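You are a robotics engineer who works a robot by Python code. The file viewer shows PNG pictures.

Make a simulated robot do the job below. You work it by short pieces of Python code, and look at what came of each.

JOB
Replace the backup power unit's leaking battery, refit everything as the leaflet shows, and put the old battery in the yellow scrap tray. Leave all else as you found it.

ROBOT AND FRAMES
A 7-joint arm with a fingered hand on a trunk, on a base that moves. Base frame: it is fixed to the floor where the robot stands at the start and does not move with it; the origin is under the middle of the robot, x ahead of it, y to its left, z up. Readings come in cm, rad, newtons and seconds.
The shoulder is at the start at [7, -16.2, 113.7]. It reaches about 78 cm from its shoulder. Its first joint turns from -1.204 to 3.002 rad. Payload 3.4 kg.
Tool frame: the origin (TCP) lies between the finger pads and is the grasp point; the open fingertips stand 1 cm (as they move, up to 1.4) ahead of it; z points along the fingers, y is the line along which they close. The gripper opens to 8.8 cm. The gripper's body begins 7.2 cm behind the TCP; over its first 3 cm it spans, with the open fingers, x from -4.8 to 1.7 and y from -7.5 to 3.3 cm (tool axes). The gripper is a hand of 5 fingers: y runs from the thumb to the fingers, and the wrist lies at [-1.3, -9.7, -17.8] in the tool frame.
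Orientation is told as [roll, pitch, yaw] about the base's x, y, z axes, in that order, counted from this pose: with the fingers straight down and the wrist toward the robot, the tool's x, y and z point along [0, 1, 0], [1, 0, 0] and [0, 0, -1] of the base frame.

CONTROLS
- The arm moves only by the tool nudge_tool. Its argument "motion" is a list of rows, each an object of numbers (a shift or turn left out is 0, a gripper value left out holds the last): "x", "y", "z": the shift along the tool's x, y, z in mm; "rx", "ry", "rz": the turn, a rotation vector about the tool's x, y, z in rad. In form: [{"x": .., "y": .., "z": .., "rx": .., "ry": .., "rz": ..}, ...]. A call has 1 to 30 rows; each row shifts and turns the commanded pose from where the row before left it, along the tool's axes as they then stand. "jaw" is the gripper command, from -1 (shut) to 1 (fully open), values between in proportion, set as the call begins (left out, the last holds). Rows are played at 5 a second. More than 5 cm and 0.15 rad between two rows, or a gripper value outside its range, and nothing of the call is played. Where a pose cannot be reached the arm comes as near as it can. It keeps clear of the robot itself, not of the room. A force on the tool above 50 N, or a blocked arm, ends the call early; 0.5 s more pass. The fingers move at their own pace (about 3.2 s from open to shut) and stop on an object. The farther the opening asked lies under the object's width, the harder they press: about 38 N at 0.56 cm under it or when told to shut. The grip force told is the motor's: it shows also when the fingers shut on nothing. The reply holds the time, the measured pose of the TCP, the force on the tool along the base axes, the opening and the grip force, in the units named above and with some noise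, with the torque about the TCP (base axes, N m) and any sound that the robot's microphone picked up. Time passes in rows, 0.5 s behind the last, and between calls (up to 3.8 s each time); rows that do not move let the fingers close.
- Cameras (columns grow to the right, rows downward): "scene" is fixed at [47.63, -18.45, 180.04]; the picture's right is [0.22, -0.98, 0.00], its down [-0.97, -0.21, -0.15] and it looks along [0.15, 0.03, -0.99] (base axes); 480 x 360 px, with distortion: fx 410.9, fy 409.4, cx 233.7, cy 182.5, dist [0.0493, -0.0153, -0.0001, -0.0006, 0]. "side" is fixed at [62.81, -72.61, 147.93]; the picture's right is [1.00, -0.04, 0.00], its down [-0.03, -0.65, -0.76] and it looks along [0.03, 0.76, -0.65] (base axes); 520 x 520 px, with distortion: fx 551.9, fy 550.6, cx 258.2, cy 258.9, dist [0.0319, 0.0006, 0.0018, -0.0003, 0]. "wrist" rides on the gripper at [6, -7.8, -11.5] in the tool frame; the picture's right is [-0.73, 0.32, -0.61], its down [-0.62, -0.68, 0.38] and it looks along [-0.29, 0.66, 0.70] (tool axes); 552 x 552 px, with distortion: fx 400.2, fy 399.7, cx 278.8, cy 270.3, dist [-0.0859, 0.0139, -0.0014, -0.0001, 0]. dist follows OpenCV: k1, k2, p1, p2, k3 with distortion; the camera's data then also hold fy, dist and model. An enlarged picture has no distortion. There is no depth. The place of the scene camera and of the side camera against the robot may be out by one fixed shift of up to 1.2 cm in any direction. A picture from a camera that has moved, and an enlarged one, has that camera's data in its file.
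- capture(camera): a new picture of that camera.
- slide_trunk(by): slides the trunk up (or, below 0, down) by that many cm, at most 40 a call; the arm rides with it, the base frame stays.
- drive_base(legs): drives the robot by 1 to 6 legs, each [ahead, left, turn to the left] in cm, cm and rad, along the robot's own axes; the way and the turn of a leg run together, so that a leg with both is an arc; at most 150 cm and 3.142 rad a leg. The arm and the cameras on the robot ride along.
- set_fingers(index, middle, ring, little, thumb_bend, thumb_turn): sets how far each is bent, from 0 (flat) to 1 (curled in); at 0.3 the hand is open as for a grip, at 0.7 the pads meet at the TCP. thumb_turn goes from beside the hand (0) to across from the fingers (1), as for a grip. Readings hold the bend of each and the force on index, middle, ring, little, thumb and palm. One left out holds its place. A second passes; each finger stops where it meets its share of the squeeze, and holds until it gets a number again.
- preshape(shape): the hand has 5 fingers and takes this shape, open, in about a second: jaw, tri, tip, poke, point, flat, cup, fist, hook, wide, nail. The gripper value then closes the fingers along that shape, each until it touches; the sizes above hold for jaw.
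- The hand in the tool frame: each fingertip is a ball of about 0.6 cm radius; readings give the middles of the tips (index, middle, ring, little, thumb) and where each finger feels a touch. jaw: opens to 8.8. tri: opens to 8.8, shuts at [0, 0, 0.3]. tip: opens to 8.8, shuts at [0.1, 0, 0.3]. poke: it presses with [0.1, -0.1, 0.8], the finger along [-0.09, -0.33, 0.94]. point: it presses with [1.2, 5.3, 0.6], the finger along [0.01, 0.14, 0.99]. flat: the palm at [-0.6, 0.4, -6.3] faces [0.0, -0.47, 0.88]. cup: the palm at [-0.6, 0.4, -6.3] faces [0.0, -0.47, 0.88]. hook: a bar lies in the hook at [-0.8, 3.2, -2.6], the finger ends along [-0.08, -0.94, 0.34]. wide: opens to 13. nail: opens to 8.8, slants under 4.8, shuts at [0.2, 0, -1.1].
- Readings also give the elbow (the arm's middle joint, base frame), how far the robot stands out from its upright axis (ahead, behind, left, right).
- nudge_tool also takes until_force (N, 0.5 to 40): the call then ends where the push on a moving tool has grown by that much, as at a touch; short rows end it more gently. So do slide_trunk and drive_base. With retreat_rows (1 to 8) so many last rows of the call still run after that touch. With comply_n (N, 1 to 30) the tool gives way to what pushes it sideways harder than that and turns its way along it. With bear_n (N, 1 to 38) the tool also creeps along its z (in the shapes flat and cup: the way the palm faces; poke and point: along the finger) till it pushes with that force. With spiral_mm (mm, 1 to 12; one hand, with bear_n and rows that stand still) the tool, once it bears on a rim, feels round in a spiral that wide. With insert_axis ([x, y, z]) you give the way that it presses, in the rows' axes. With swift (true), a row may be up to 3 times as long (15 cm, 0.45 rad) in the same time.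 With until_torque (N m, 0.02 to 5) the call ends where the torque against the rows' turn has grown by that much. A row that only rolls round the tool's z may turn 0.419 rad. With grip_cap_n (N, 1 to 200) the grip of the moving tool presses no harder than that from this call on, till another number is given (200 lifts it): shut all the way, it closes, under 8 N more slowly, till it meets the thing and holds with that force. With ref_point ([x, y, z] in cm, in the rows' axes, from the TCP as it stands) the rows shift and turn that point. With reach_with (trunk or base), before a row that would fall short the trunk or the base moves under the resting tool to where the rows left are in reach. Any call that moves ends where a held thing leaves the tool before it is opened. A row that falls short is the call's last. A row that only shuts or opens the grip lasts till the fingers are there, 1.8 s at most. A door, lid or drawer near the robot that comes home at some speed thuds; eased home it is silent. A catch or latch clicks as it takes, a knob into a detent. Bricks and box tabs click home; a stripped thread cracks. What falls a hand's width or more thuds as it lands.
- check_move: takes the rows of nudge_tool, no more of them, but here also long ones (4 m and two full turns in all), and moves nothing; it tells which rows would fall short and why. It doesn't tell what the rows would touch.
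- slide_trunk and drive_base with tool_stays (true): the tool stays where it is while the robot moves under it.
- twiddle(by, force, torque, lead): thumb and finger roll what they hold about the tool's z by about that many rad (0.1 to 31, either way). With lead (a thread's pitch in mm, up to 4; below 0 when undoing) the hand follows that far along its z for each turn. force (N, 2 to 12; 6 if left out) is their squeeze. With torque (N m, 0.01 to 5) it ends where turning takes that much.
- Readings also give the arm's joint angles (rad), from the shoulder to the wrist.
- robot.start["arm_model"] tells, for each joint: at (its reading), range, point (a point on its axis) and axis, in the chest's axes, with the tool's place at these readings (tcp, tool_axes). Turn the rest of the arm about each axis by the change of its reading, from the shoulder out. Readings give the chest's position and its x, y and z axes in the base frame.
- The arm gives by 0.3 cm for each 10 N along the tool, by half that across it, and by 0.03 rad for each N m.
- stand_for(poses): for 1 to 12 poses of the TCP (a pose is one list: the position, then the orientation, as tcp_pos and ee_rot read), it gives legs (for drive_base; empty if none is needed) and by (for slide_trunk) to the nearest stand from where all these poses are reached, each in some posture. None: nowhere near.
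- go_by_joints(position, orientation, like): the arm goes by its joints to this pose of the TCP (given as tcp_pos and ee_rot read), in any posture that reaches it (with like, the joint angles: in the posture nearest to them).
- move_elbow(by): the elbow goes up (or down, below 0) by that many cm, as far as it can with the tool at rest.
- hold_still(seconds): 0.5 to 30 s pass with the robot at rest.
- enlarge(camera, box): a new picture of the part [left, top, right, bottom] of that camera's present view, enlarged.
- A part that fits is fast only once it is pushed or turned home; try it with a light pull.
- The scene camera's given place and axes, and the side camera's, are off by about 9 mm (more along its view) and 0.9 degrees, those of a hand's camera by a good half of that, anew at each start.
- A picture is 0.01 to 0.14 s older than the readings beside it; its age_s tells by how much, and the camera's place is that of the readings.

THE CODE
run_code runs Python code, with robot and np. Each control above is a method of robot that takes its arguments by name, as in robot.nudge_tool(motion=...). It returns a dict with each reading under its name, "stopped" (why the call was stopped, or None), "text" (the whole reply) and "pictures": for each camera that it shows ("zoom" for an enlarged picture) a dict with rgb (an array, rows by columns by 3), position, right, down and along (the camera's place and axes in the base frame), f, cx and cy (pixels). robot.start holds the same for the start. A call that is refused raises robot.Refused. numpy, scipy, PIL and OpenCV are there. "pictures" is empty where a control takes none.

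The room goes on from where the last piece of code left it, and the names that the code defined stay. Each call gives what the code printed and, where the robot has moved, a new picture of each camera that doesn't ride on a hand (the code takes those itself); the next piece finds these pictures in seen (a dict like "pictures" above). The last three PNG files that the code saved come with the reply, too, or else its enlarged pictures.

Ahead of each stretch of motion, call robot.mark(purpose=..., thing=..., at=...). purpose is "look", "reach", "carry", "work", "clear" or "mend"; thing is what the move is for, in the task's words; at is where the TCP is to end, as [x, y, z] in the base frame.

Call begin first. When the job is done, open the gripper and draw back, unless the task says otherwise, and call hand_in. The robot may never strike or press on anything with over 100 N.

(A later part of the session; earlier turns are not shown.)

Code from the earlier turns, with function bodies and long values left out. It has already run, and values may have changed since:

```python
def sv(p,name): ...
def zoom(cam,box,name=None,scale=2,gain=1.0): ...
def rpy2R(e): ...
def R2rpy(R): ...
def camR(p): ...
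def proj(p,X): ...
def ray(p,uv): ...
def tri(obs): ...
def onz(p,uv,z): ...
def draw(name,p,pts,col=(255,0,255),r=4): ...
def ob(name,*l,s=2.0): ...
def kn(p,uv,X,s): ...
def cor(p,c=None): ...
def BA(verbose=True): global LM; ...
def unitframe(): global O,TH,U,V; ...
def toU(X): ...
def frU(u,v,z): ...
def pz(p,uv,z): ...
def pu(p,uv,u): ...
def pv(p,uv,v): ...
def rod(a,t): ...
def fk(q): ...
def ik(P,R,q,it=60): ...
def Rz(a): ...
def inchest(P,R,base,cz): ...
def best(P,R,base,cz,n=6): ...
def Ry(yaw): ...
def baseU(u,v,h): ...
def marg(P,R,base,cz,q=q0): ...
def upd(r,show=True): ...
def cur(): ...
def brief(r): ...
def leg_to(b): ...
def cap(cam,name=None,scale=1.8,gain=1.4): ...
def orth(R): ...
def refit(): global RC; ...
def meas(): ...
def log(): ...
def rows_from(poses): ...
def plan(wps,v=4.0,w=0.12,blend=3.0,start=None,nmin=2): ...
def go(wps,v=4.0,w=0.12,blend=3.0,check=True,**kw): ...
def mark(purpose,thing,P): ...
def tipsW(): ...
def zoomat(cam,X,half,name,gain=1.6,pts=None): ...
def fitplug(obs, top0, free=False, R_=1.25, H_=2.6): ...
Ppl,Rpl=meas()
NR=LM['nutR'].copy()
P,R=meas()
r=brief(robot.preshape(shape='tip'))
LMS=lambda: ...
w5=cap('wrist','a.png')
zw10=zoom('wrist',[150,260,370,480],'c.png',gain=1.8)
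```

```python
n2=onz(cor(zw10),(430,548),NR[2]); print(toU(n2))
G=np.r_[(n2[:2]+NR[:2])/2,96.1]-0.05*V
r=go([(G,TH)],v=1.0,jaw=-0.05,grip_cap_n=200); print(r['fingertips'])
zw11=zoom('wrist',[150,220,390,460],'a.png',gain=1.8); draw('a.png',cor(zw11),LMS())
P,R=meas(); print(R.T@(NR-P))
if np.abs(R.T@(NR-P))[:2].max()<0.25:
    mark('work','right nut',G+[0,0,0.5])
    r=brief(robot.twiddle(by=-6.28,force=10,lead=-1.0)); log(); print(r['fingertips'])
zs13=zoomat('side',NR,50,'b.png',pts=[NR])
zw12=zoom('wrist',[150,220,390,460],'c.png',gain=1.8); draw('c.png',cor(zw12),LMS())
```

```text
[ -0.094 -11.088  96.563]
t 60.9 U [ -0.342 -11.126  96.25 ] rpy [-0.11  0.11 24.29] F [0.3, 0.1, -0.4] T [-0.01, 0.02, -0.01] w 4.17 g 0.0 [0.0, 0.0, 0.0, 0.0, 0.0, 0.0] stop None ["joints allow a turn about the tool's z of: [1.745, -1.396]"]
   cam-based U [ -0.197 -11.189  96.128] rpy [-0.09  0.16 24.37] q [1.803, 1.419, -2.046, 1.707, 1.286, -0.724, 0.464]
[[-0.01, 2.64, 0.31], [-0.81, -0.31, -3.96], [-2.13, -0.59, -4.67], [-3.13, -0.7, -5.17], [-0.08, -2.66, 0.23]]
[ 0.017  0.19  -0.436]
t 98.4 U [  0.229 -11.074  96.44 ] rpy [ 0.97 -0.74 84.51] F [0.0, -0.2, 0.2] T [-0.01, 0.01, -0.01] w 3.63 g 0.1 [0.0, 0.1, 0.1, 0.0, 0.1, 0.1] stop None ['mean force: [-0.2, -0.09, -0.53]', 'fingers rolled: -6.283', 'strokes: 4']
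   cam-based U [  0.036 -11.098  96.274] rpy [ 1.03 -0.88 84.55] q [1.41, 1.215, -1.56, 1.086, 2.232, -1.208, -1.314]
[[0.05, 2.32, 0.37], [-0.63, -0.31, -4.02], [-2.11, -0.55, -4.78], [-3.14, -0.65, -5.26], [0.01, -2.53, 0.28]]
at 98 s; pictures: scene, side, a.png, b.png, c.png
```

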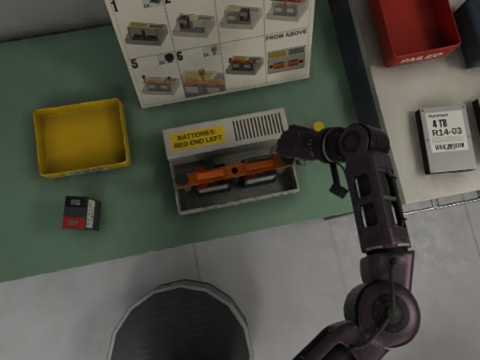

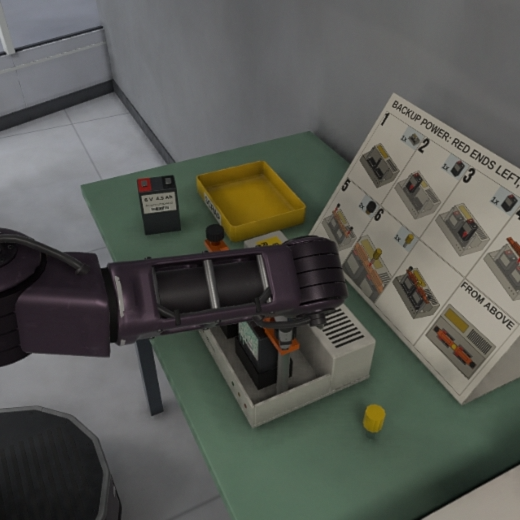

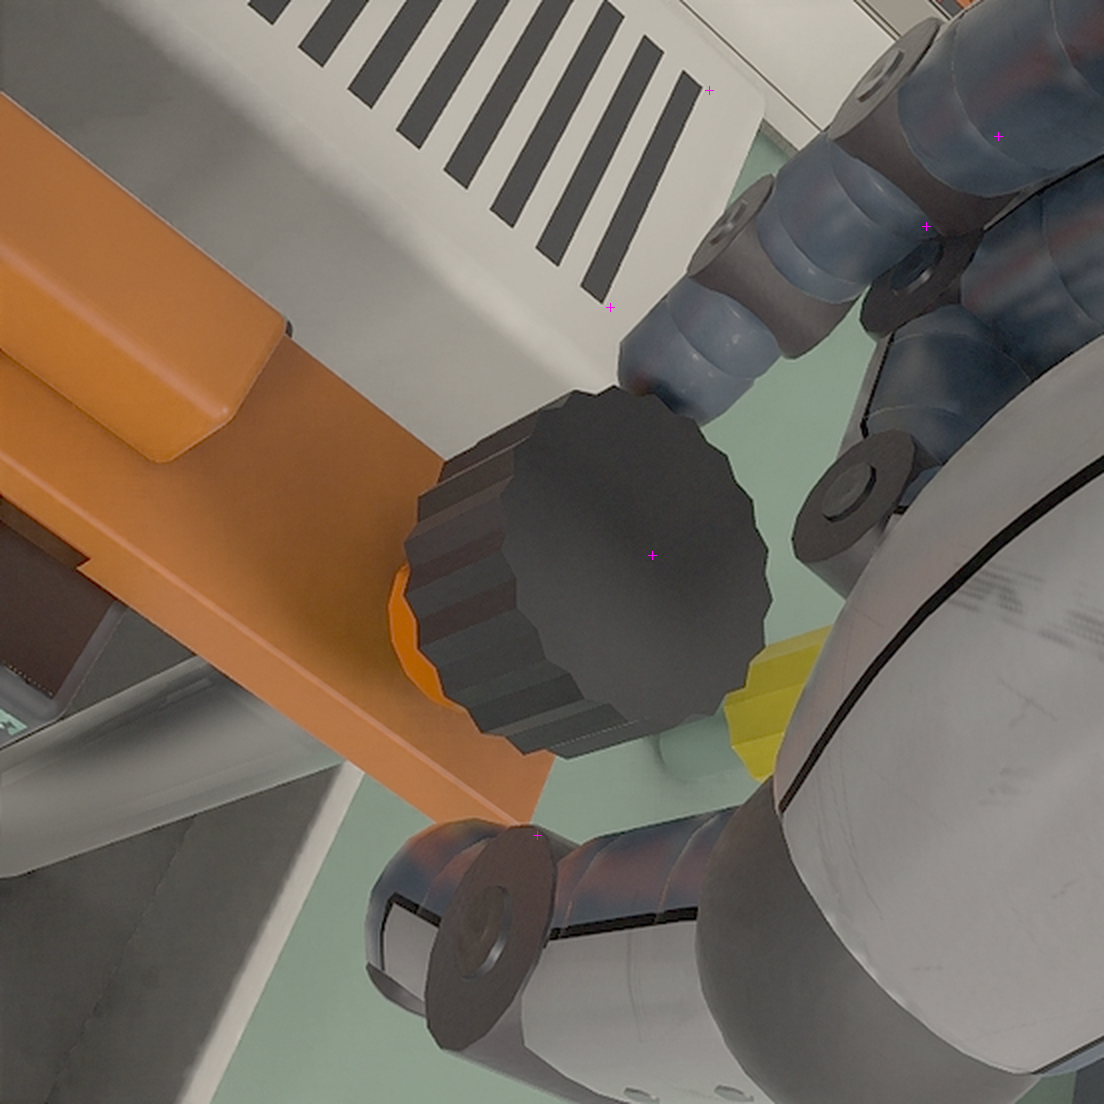

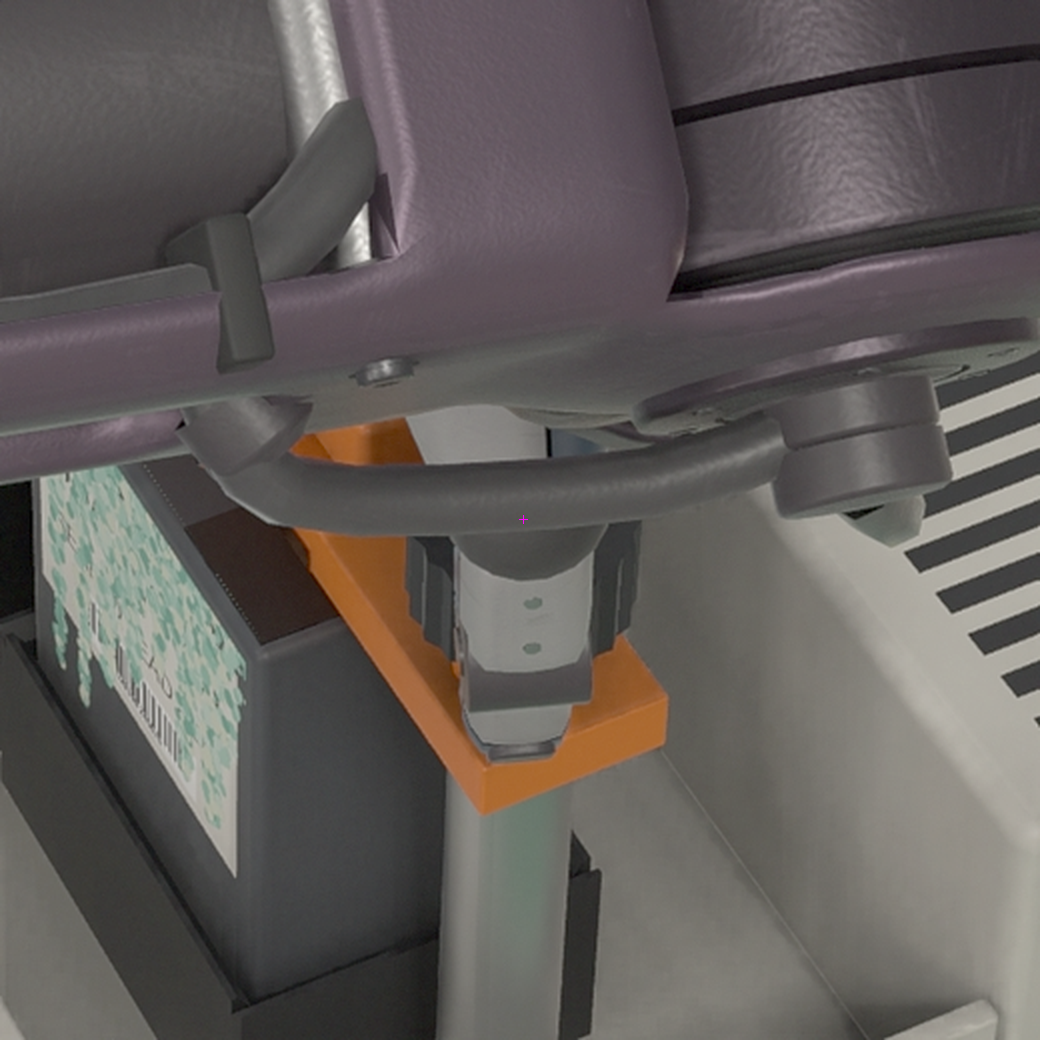

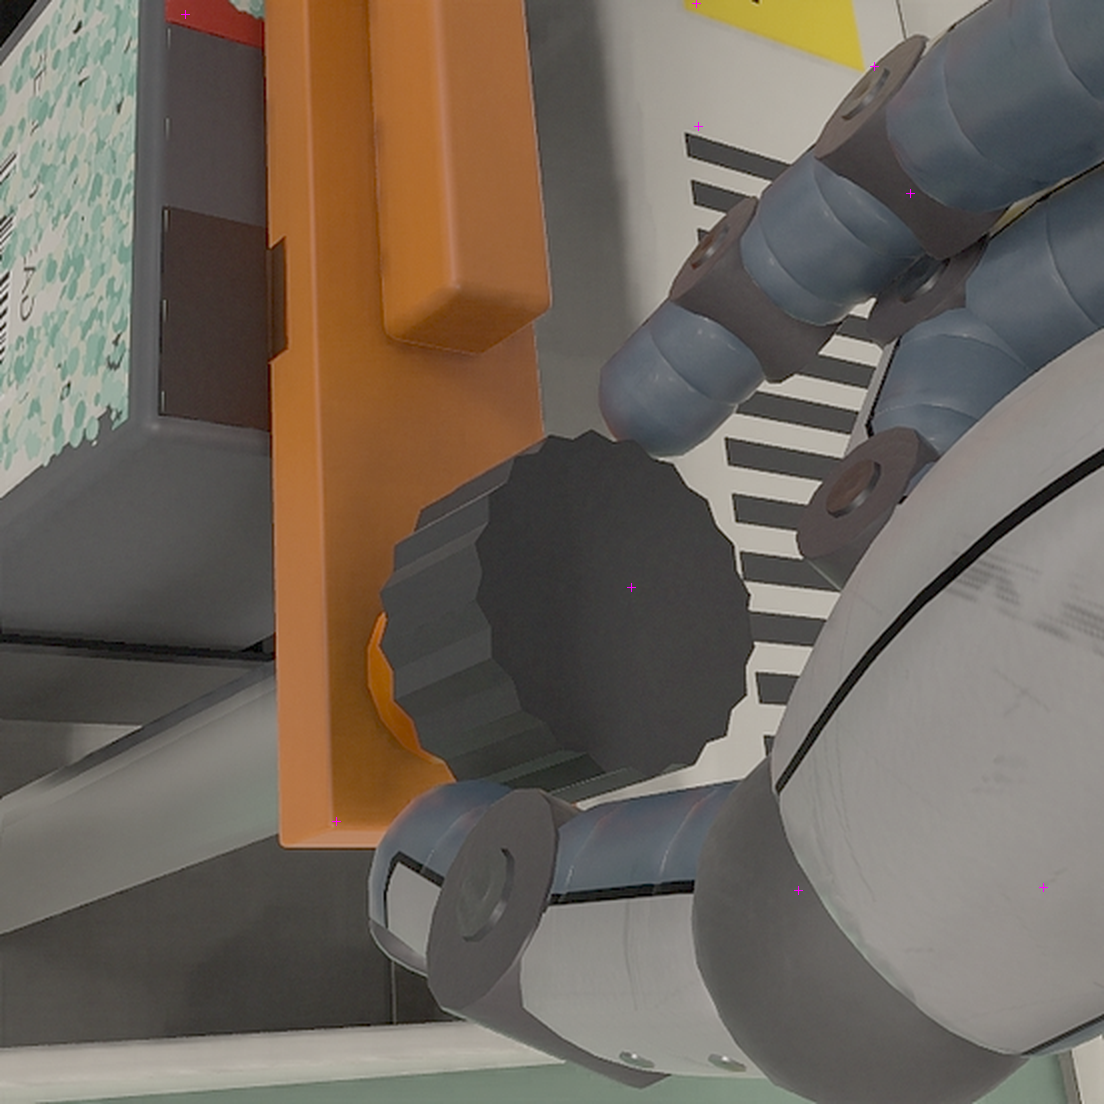

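```python
r=brief(robot.twiddle(by=-25,force=8,lead=-1.5)); log(); print(r['fingertips'])
zs13=zoomat('side',NR,50,'b.png',pts=[NR])
zw12=zoom('wrist',[150,220,390,460],'c.png',gain=1.8); draw('c.png',cor(zw12),LMS())
```

```text
t 163.5 U [  0.145 -11.091  96.66 ] rpy [ 0.63 -0.92 75.  ] F [-0.5, 0.4, -0.2] T [0.0, -0.01, 0.0] w 2.93 g 0.1 [0.0, 0.1, 0.1, 0.0, 0.0, 0.1] stop None ['mean force: [-0.08, 0.28, -0.25]', 'fingers rolled: -8.203', 'strokes: 7']
   cam-based U [  0.163 -11.223  96.576] rpy [ 0.72 -0.88 74.99] q [1.401, 1.281, -1.548, 1.215, 2.169, -1.075, -1.115]
[[0.14, 2.19, 0.41], [-0.72, -0.25, -4.04], [-2.11, -0.55, -4.78], [-3.09, -0.73, -5.36], [0.0, -2.32, 0.36]]
at 163 s; pictures: scene, side, b.png, c.png
```

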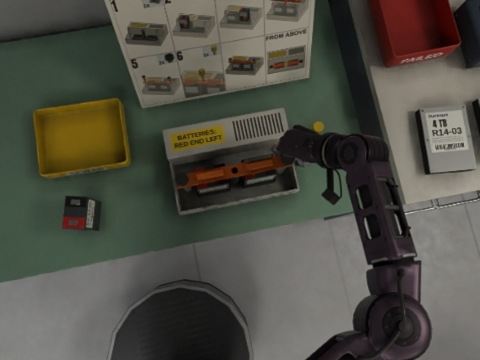

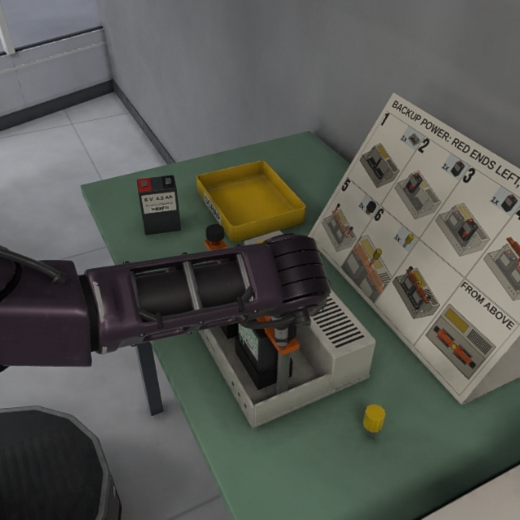

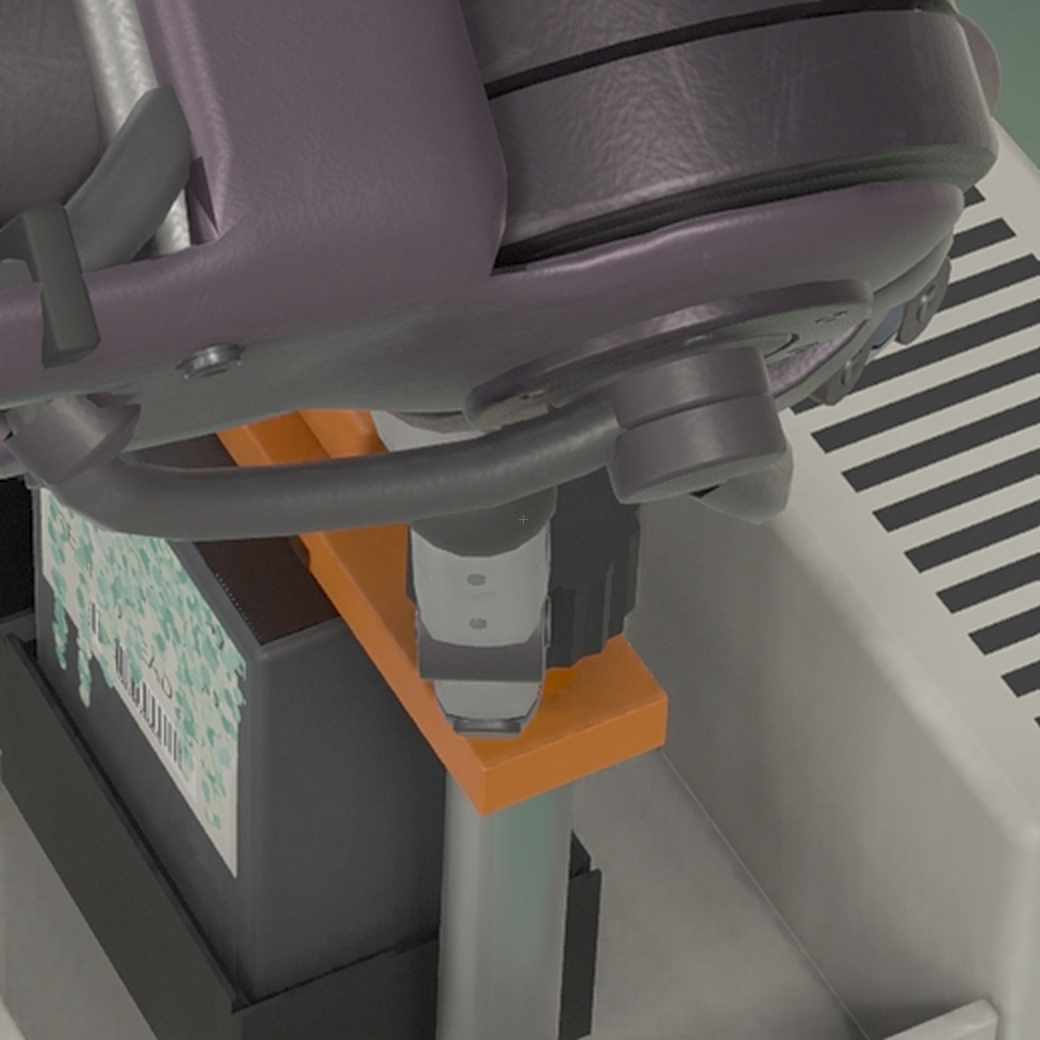

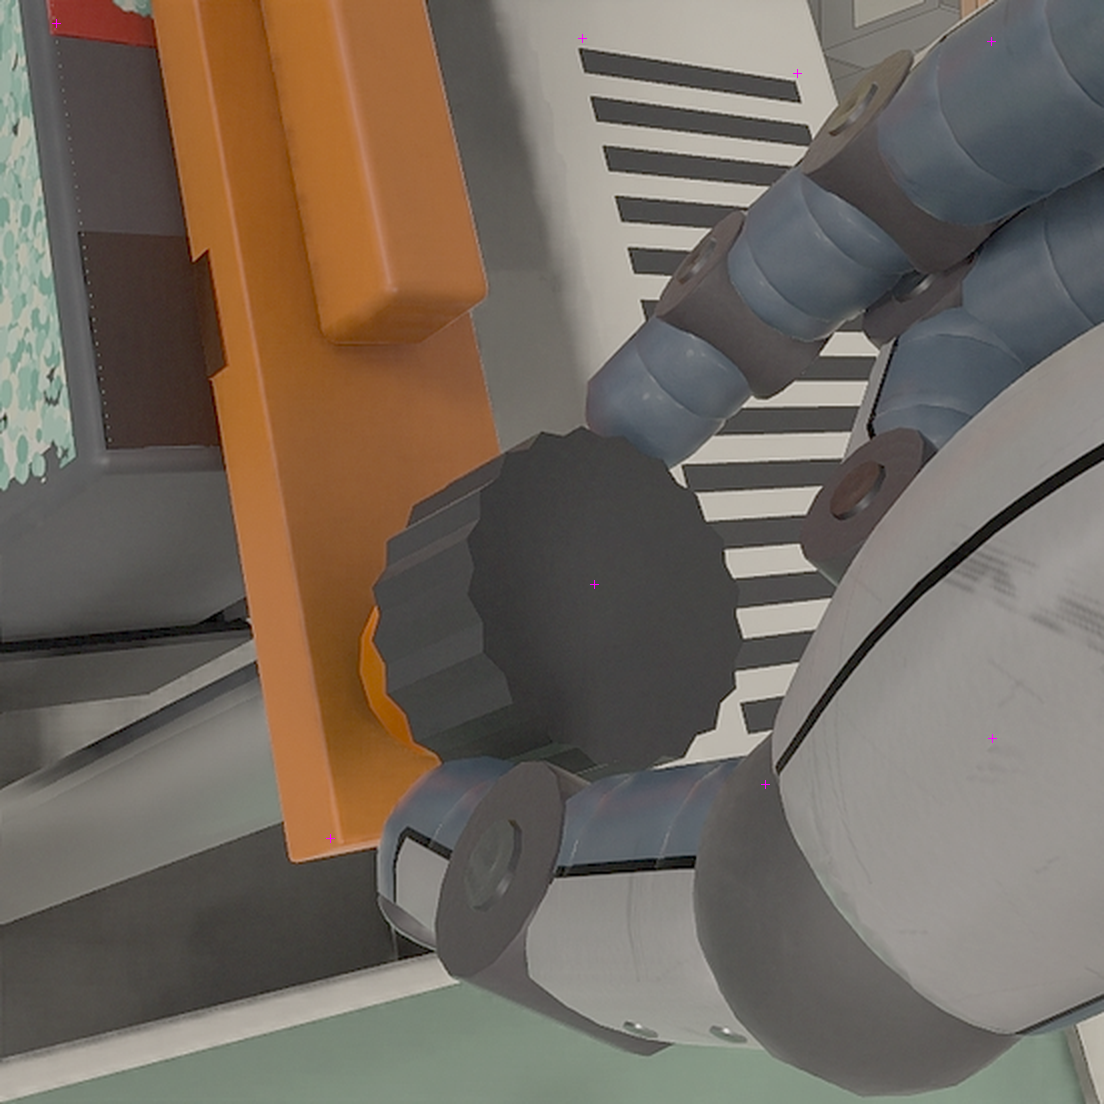

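```python
r=brief(robot.twiddle(by=-25,force=8,lead=-1.5)); log(); print(r['text'])
zs13=zoomat('side',NR,50,'b.png',pts=[NR])
zw12=zoom('wrist',[150,220,390,460],'c.png',gain=1.8); draw('c.png',cor(zw12),LMS())
```

```text
t 198.0 U [  0.048 -11.037  97.41 ] rpy [ 0.86 -0.57 74.48] F [-0.2, -0.1, -0.6] T [0.05, 0.01, 0.0] w 2.04 g 7.7 [7.5, 0.0, 0.1, 0.0, 7.1, 0.0] stop it has come off its thread and is still held ['touch: [[0.01, 1.26, 0.4], -, -, -, [-0.01, -1.47, 0.18]]', 'fingers rolled: -5.236', 'strokes: 4', 'stopped: it has come off its thread and is still held']
   cam-based U [  0.194 -11.172  97.313] rpy [ 0.92 -0.5  74.55] q [1.63, 1.278, -1.847, 1.22, 2.271, -1.033, -1.14]
time: 198.0
tcp_pos: [68.08, -27.1, 97.41]
ee_rot: [0.015, -0.01, 1.3]
force: [-0.2, -0.1, -0.6]
wrist_torque: [0.05, 0.01, 0.0]
width: 2.04
grip_force: 7.7
shape: tip
bend: [0.59, 1.0, 1.0, 1.0, 0.59, 1.0]
finger forces: [7.5, 0.0, 0.1, 0.0, 7.1, 0.0]
fingertips: [[0.07, 1.69, 0.44], [-0.78, -0.2, -4.92], [-2.08, -0.27, -5.56], [-3.13, -0.52, -6.04], [-0.07, -1.89, 0.23]]
touch: [[0.01, 1.26, 0.4], -, -, -, [-0.01, -1.47, 0.18]]
joint angles: [1.63, 1.278, -1.847, 1.22, 2.271, -1.033, -1.14]
elbow: [42.06, -44.09, 120.04]
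trunk travel left (down, up): [-68.8, 25.2]
robot x, y, heading: [5.73, -11.42, 0.452]
stands out: [54.6, 26.1, 26.1, 55.6]
chest position: [5.72, -11.78, 120.24]
chest axes: [[0.8985, 0.4389, -0.0006], [-0.4389, 0.8985, 0.0025], [0.0016, -0.002, 1.0]]
fingers rolled: -5.236
strokes: 4
stopped: it has come off its thread and is still held
at 198 s; pictures: scene, side, b.png, c.png
```

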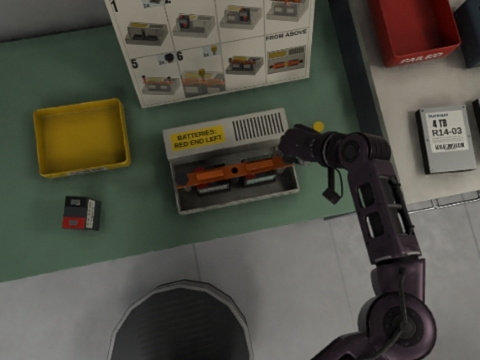

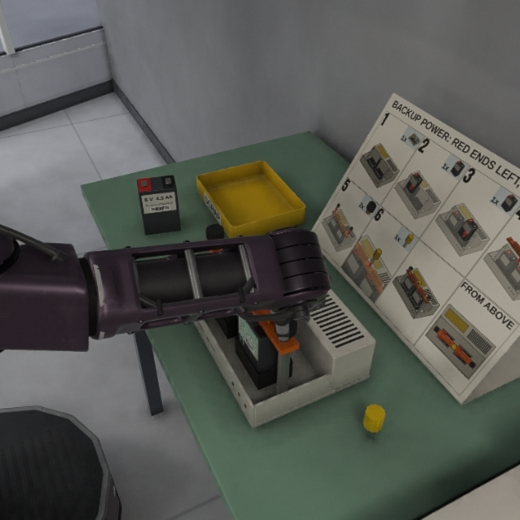

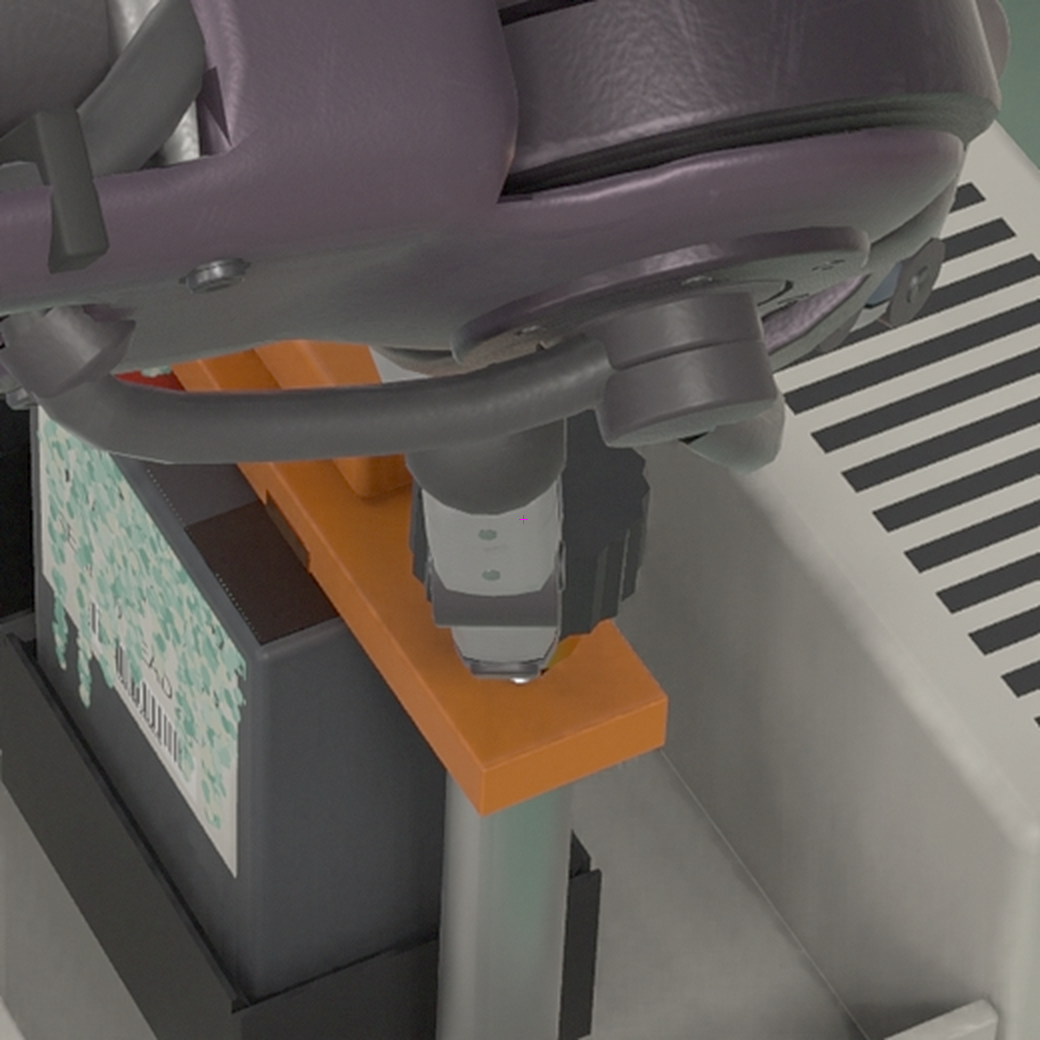

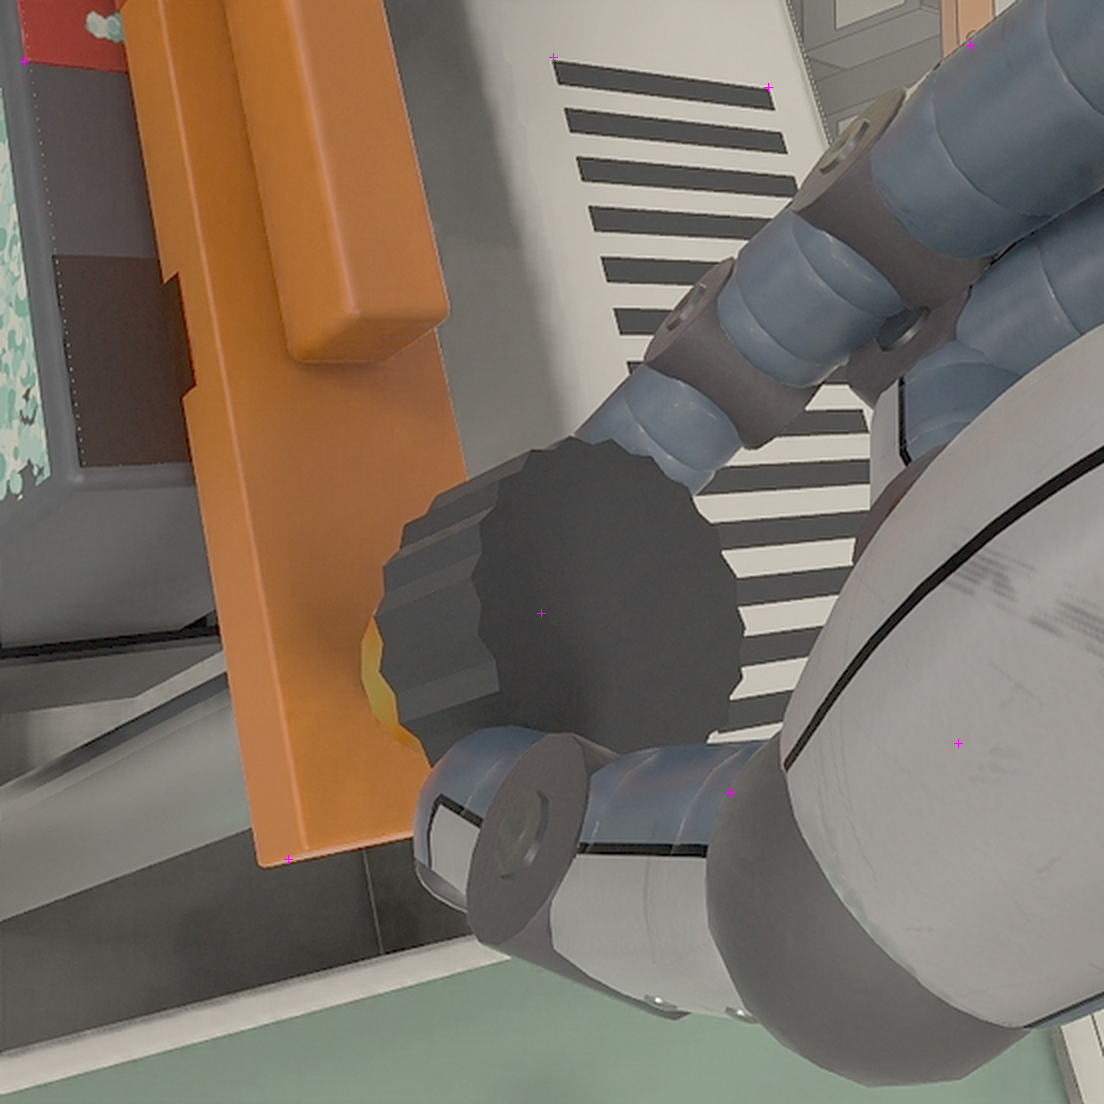

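```python
P,R=meas(); OFF_R=(P,R)
PR=frU(-2,-20.5,84.35)
mark('carry','right nut',PR)
r=go([(P+[0,0,3],None),(frU(-2,-20.5,99),TH+0.25),(PR+[0,0,1.2],TH)],blend=1.5,v=3,w=0.11); print(r['fingertips'])
P,R=meas()
zs14=zoomat('side',P-[0,0,1],45,'b.png')
zw13=zoom('wrist',[150,220,390,460],'c.png',gain=1.8)
zc7=zoomat('scene',frU(0,-10,94),40,'a.png')
```

```text
t 201.8 U [ -2.062 -20.392  85.53 ] rpy [ 0.29 -0.34 24.52] F [0.1, 0.6, 0.5] T [0.01, 0.0, -0.02] w 2.6 g 37.8 [27.2, 0.1, 0.0, 0.0, 27.3, 0.0] stop None ['touch: [[-0.04, 2.22, 0.16], -, -, -, [0.07, -0.46, 0.01]]', "joints allow a turn about the tool's z of: [0.0, 0.0]"]
   cam-based U [ -2.253 -20.615  85.659] rpy [ 0.27 -0.2  24.42] q [1.473, 1.356, -2.096, 1.276, 1.951, -0.33, -0.271]
[[-0.15, 2.46, 0.19], [-0.78, -0.2, -4.92], [-2.08, -0.27, -5.56], [-3.13, -0.52, -6.04], [0.06, -0.77, -0.01]]
at 202 s; pictures: scene, side, b.png, c.png, a.png
```

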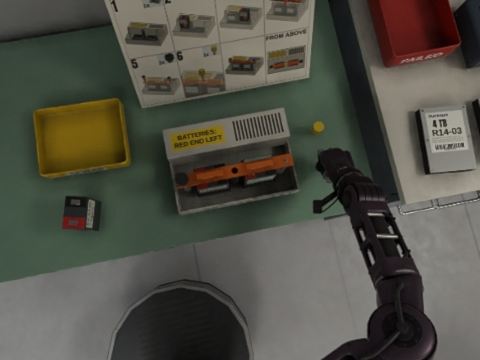

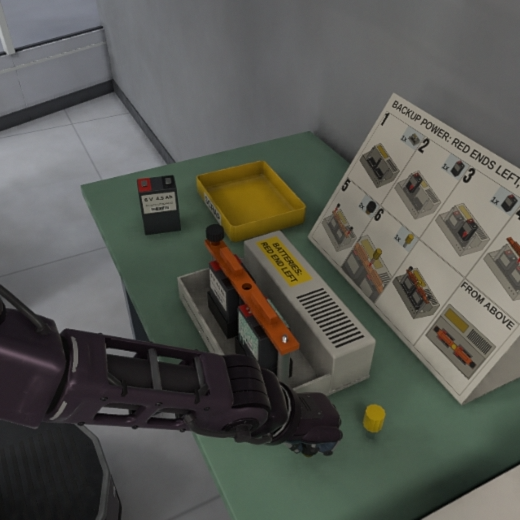

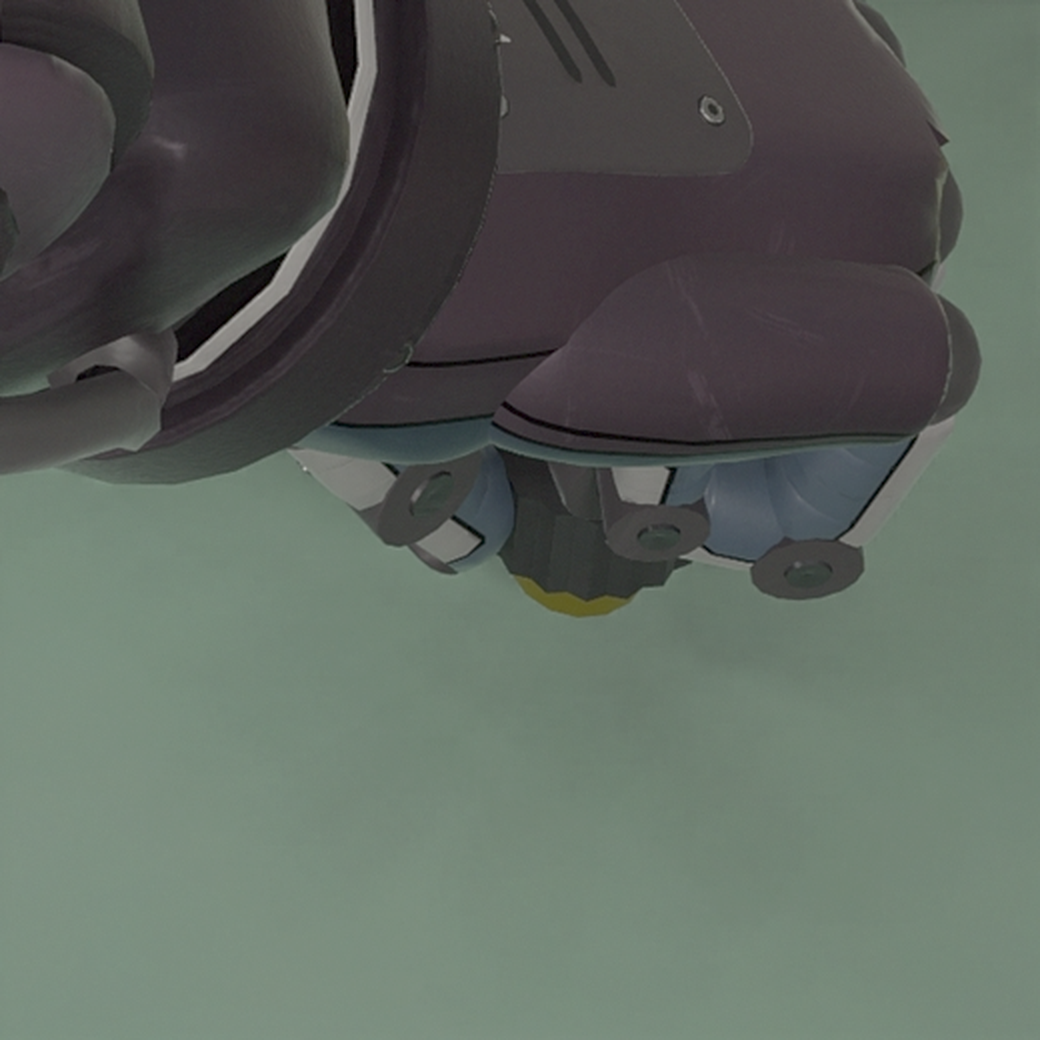

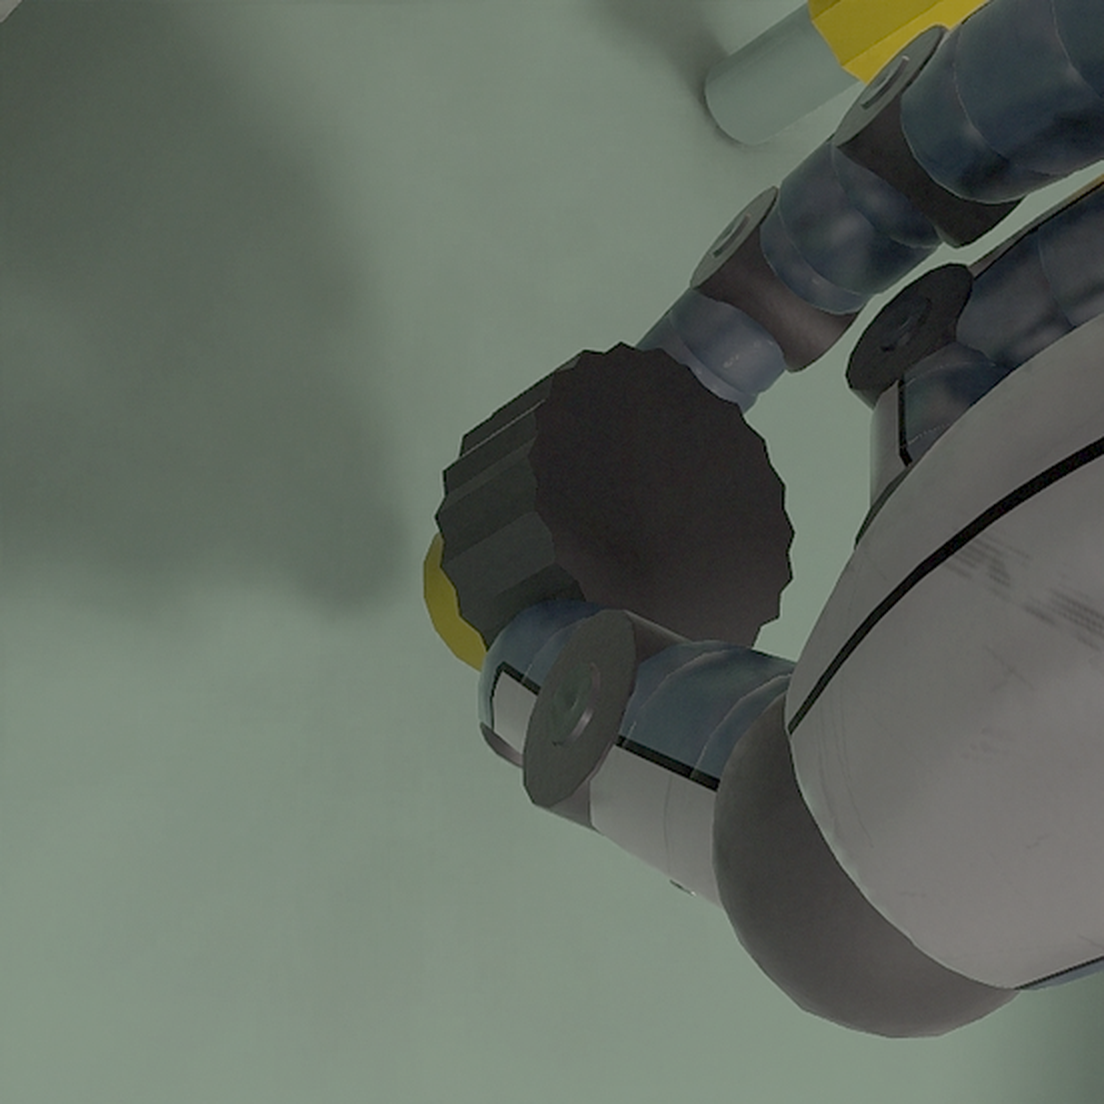

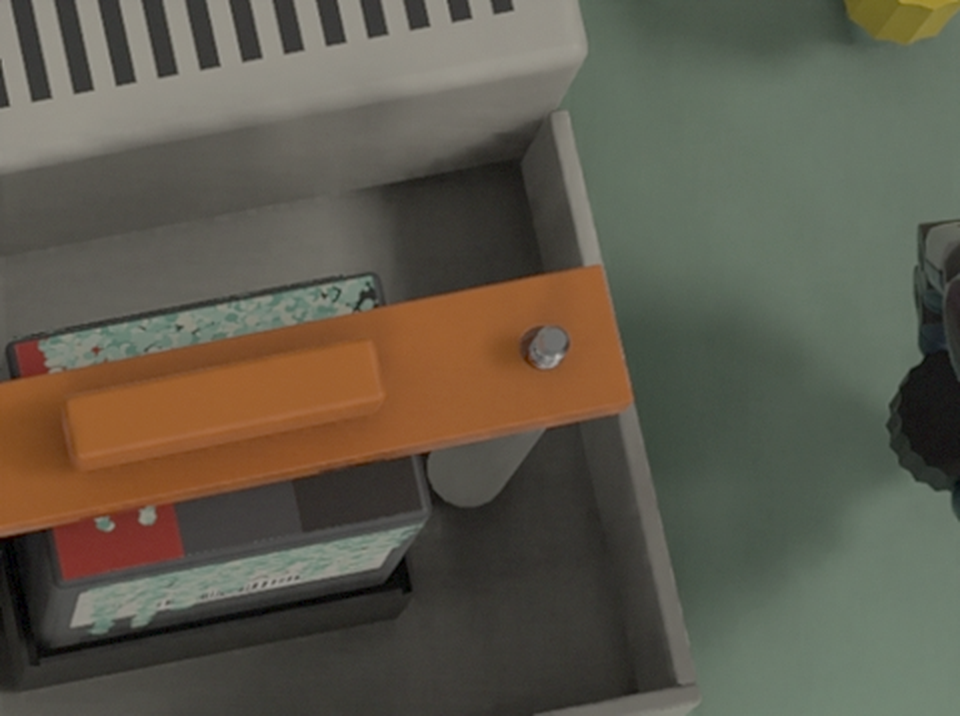

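```python
r=brief(robot.nudge_tool(motion=[{'z':4},{'z':4},{'z':3},{'z':1.5}]+[{'z':0.8}]*9,until_force=2,grip_cap_n=8)); log(); print(r['fingertips'])
zw13=zoom('wrist',[150,220,390,460],'a.png',gain=1.8)
if r['stopped'] and 'force' in r['stopped']:
    P,R=meas(); mark('clear','right nut',P+[0,0,6])
    r=brief(robot.nudge_tool(motion=[{}],jaw=0.35)); log(); print(r['fingertips'])
zs14=zoomat('side',frU(0,-11.2,94),43,'b.png')
zw14=zoom('wrist',[150,220,390,460],'c.png',gain=1.8)
```

```text
t 203.8 U [ -2.088 -20.304  84.4  ] rpy [ 0.29 -0.23 24.52] F [-0.4, -0.5, 1.3] T [0.02, 0.0, -0.02] w 2.03 g 8.7 [8.6, 0.1, 0.0, 0.0, 8.7, 0.0] stop stopped in row 7: the force on the tool changed by as much as was asked; the commanded pose now lies on the row's line, as far along as the tool got ['touch: [[0.05, 1.14, 0.32], -, -, -, [-0.22, -1.6, 0.23]]', "joints allow a turn about the tool's z of: [0.0, 0.0]", "stopped in row 7: the force on the tool changed by as much as was asked; the commanded pose now lies on the row's line, as far along as the tool got"]
   cam-based U [ -2.135 -20.523  84.282] rpy [ 0.29 -0.16 24.38] q [1.41, 1.335, -2.07, 1.244, 2.014, -0.304, -0.326]
[[0.04, 1.4, 0.34], [-0.78, -0.2, -4.92], [-2.08, -0.27, -5.56], [-3.13, -0.52, -6.04], [-0.07, -2.11, 0.22]]
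t 205.3 U [ -2.066 -20.303  84.35 ] rpy [ 0.23 -0.29 24.35] F [0.3, 0.1, -0.2] T [0.03, 0.01, 0.01] w 6.35 g 0.0 [0.0, 0.0, 0.0, 0.1, 0.0, 0.0] stop None ['mean force: [-0.05, -0.09, 0.32]', "joints allow a turn about the tool's z of: [0.0, 0.0]"]
   cam-based U [ -2.112 -20.521  84.242] rpy [ 0.31 -0.18 24.36] q [1.41, 1.335, -2.07, 1.244, 2.016, -0.302, -0.326]
[[0.05, 3.54, 0.41], [-0.68, -0.28, -4.02], [-2.13, -0.48, -4.65], [-3.16, -0.62, -5.38], [0.0, -3.53, 0.31]]
at 205 s; pictures: scene, side, a.png, b.png, c.png
```

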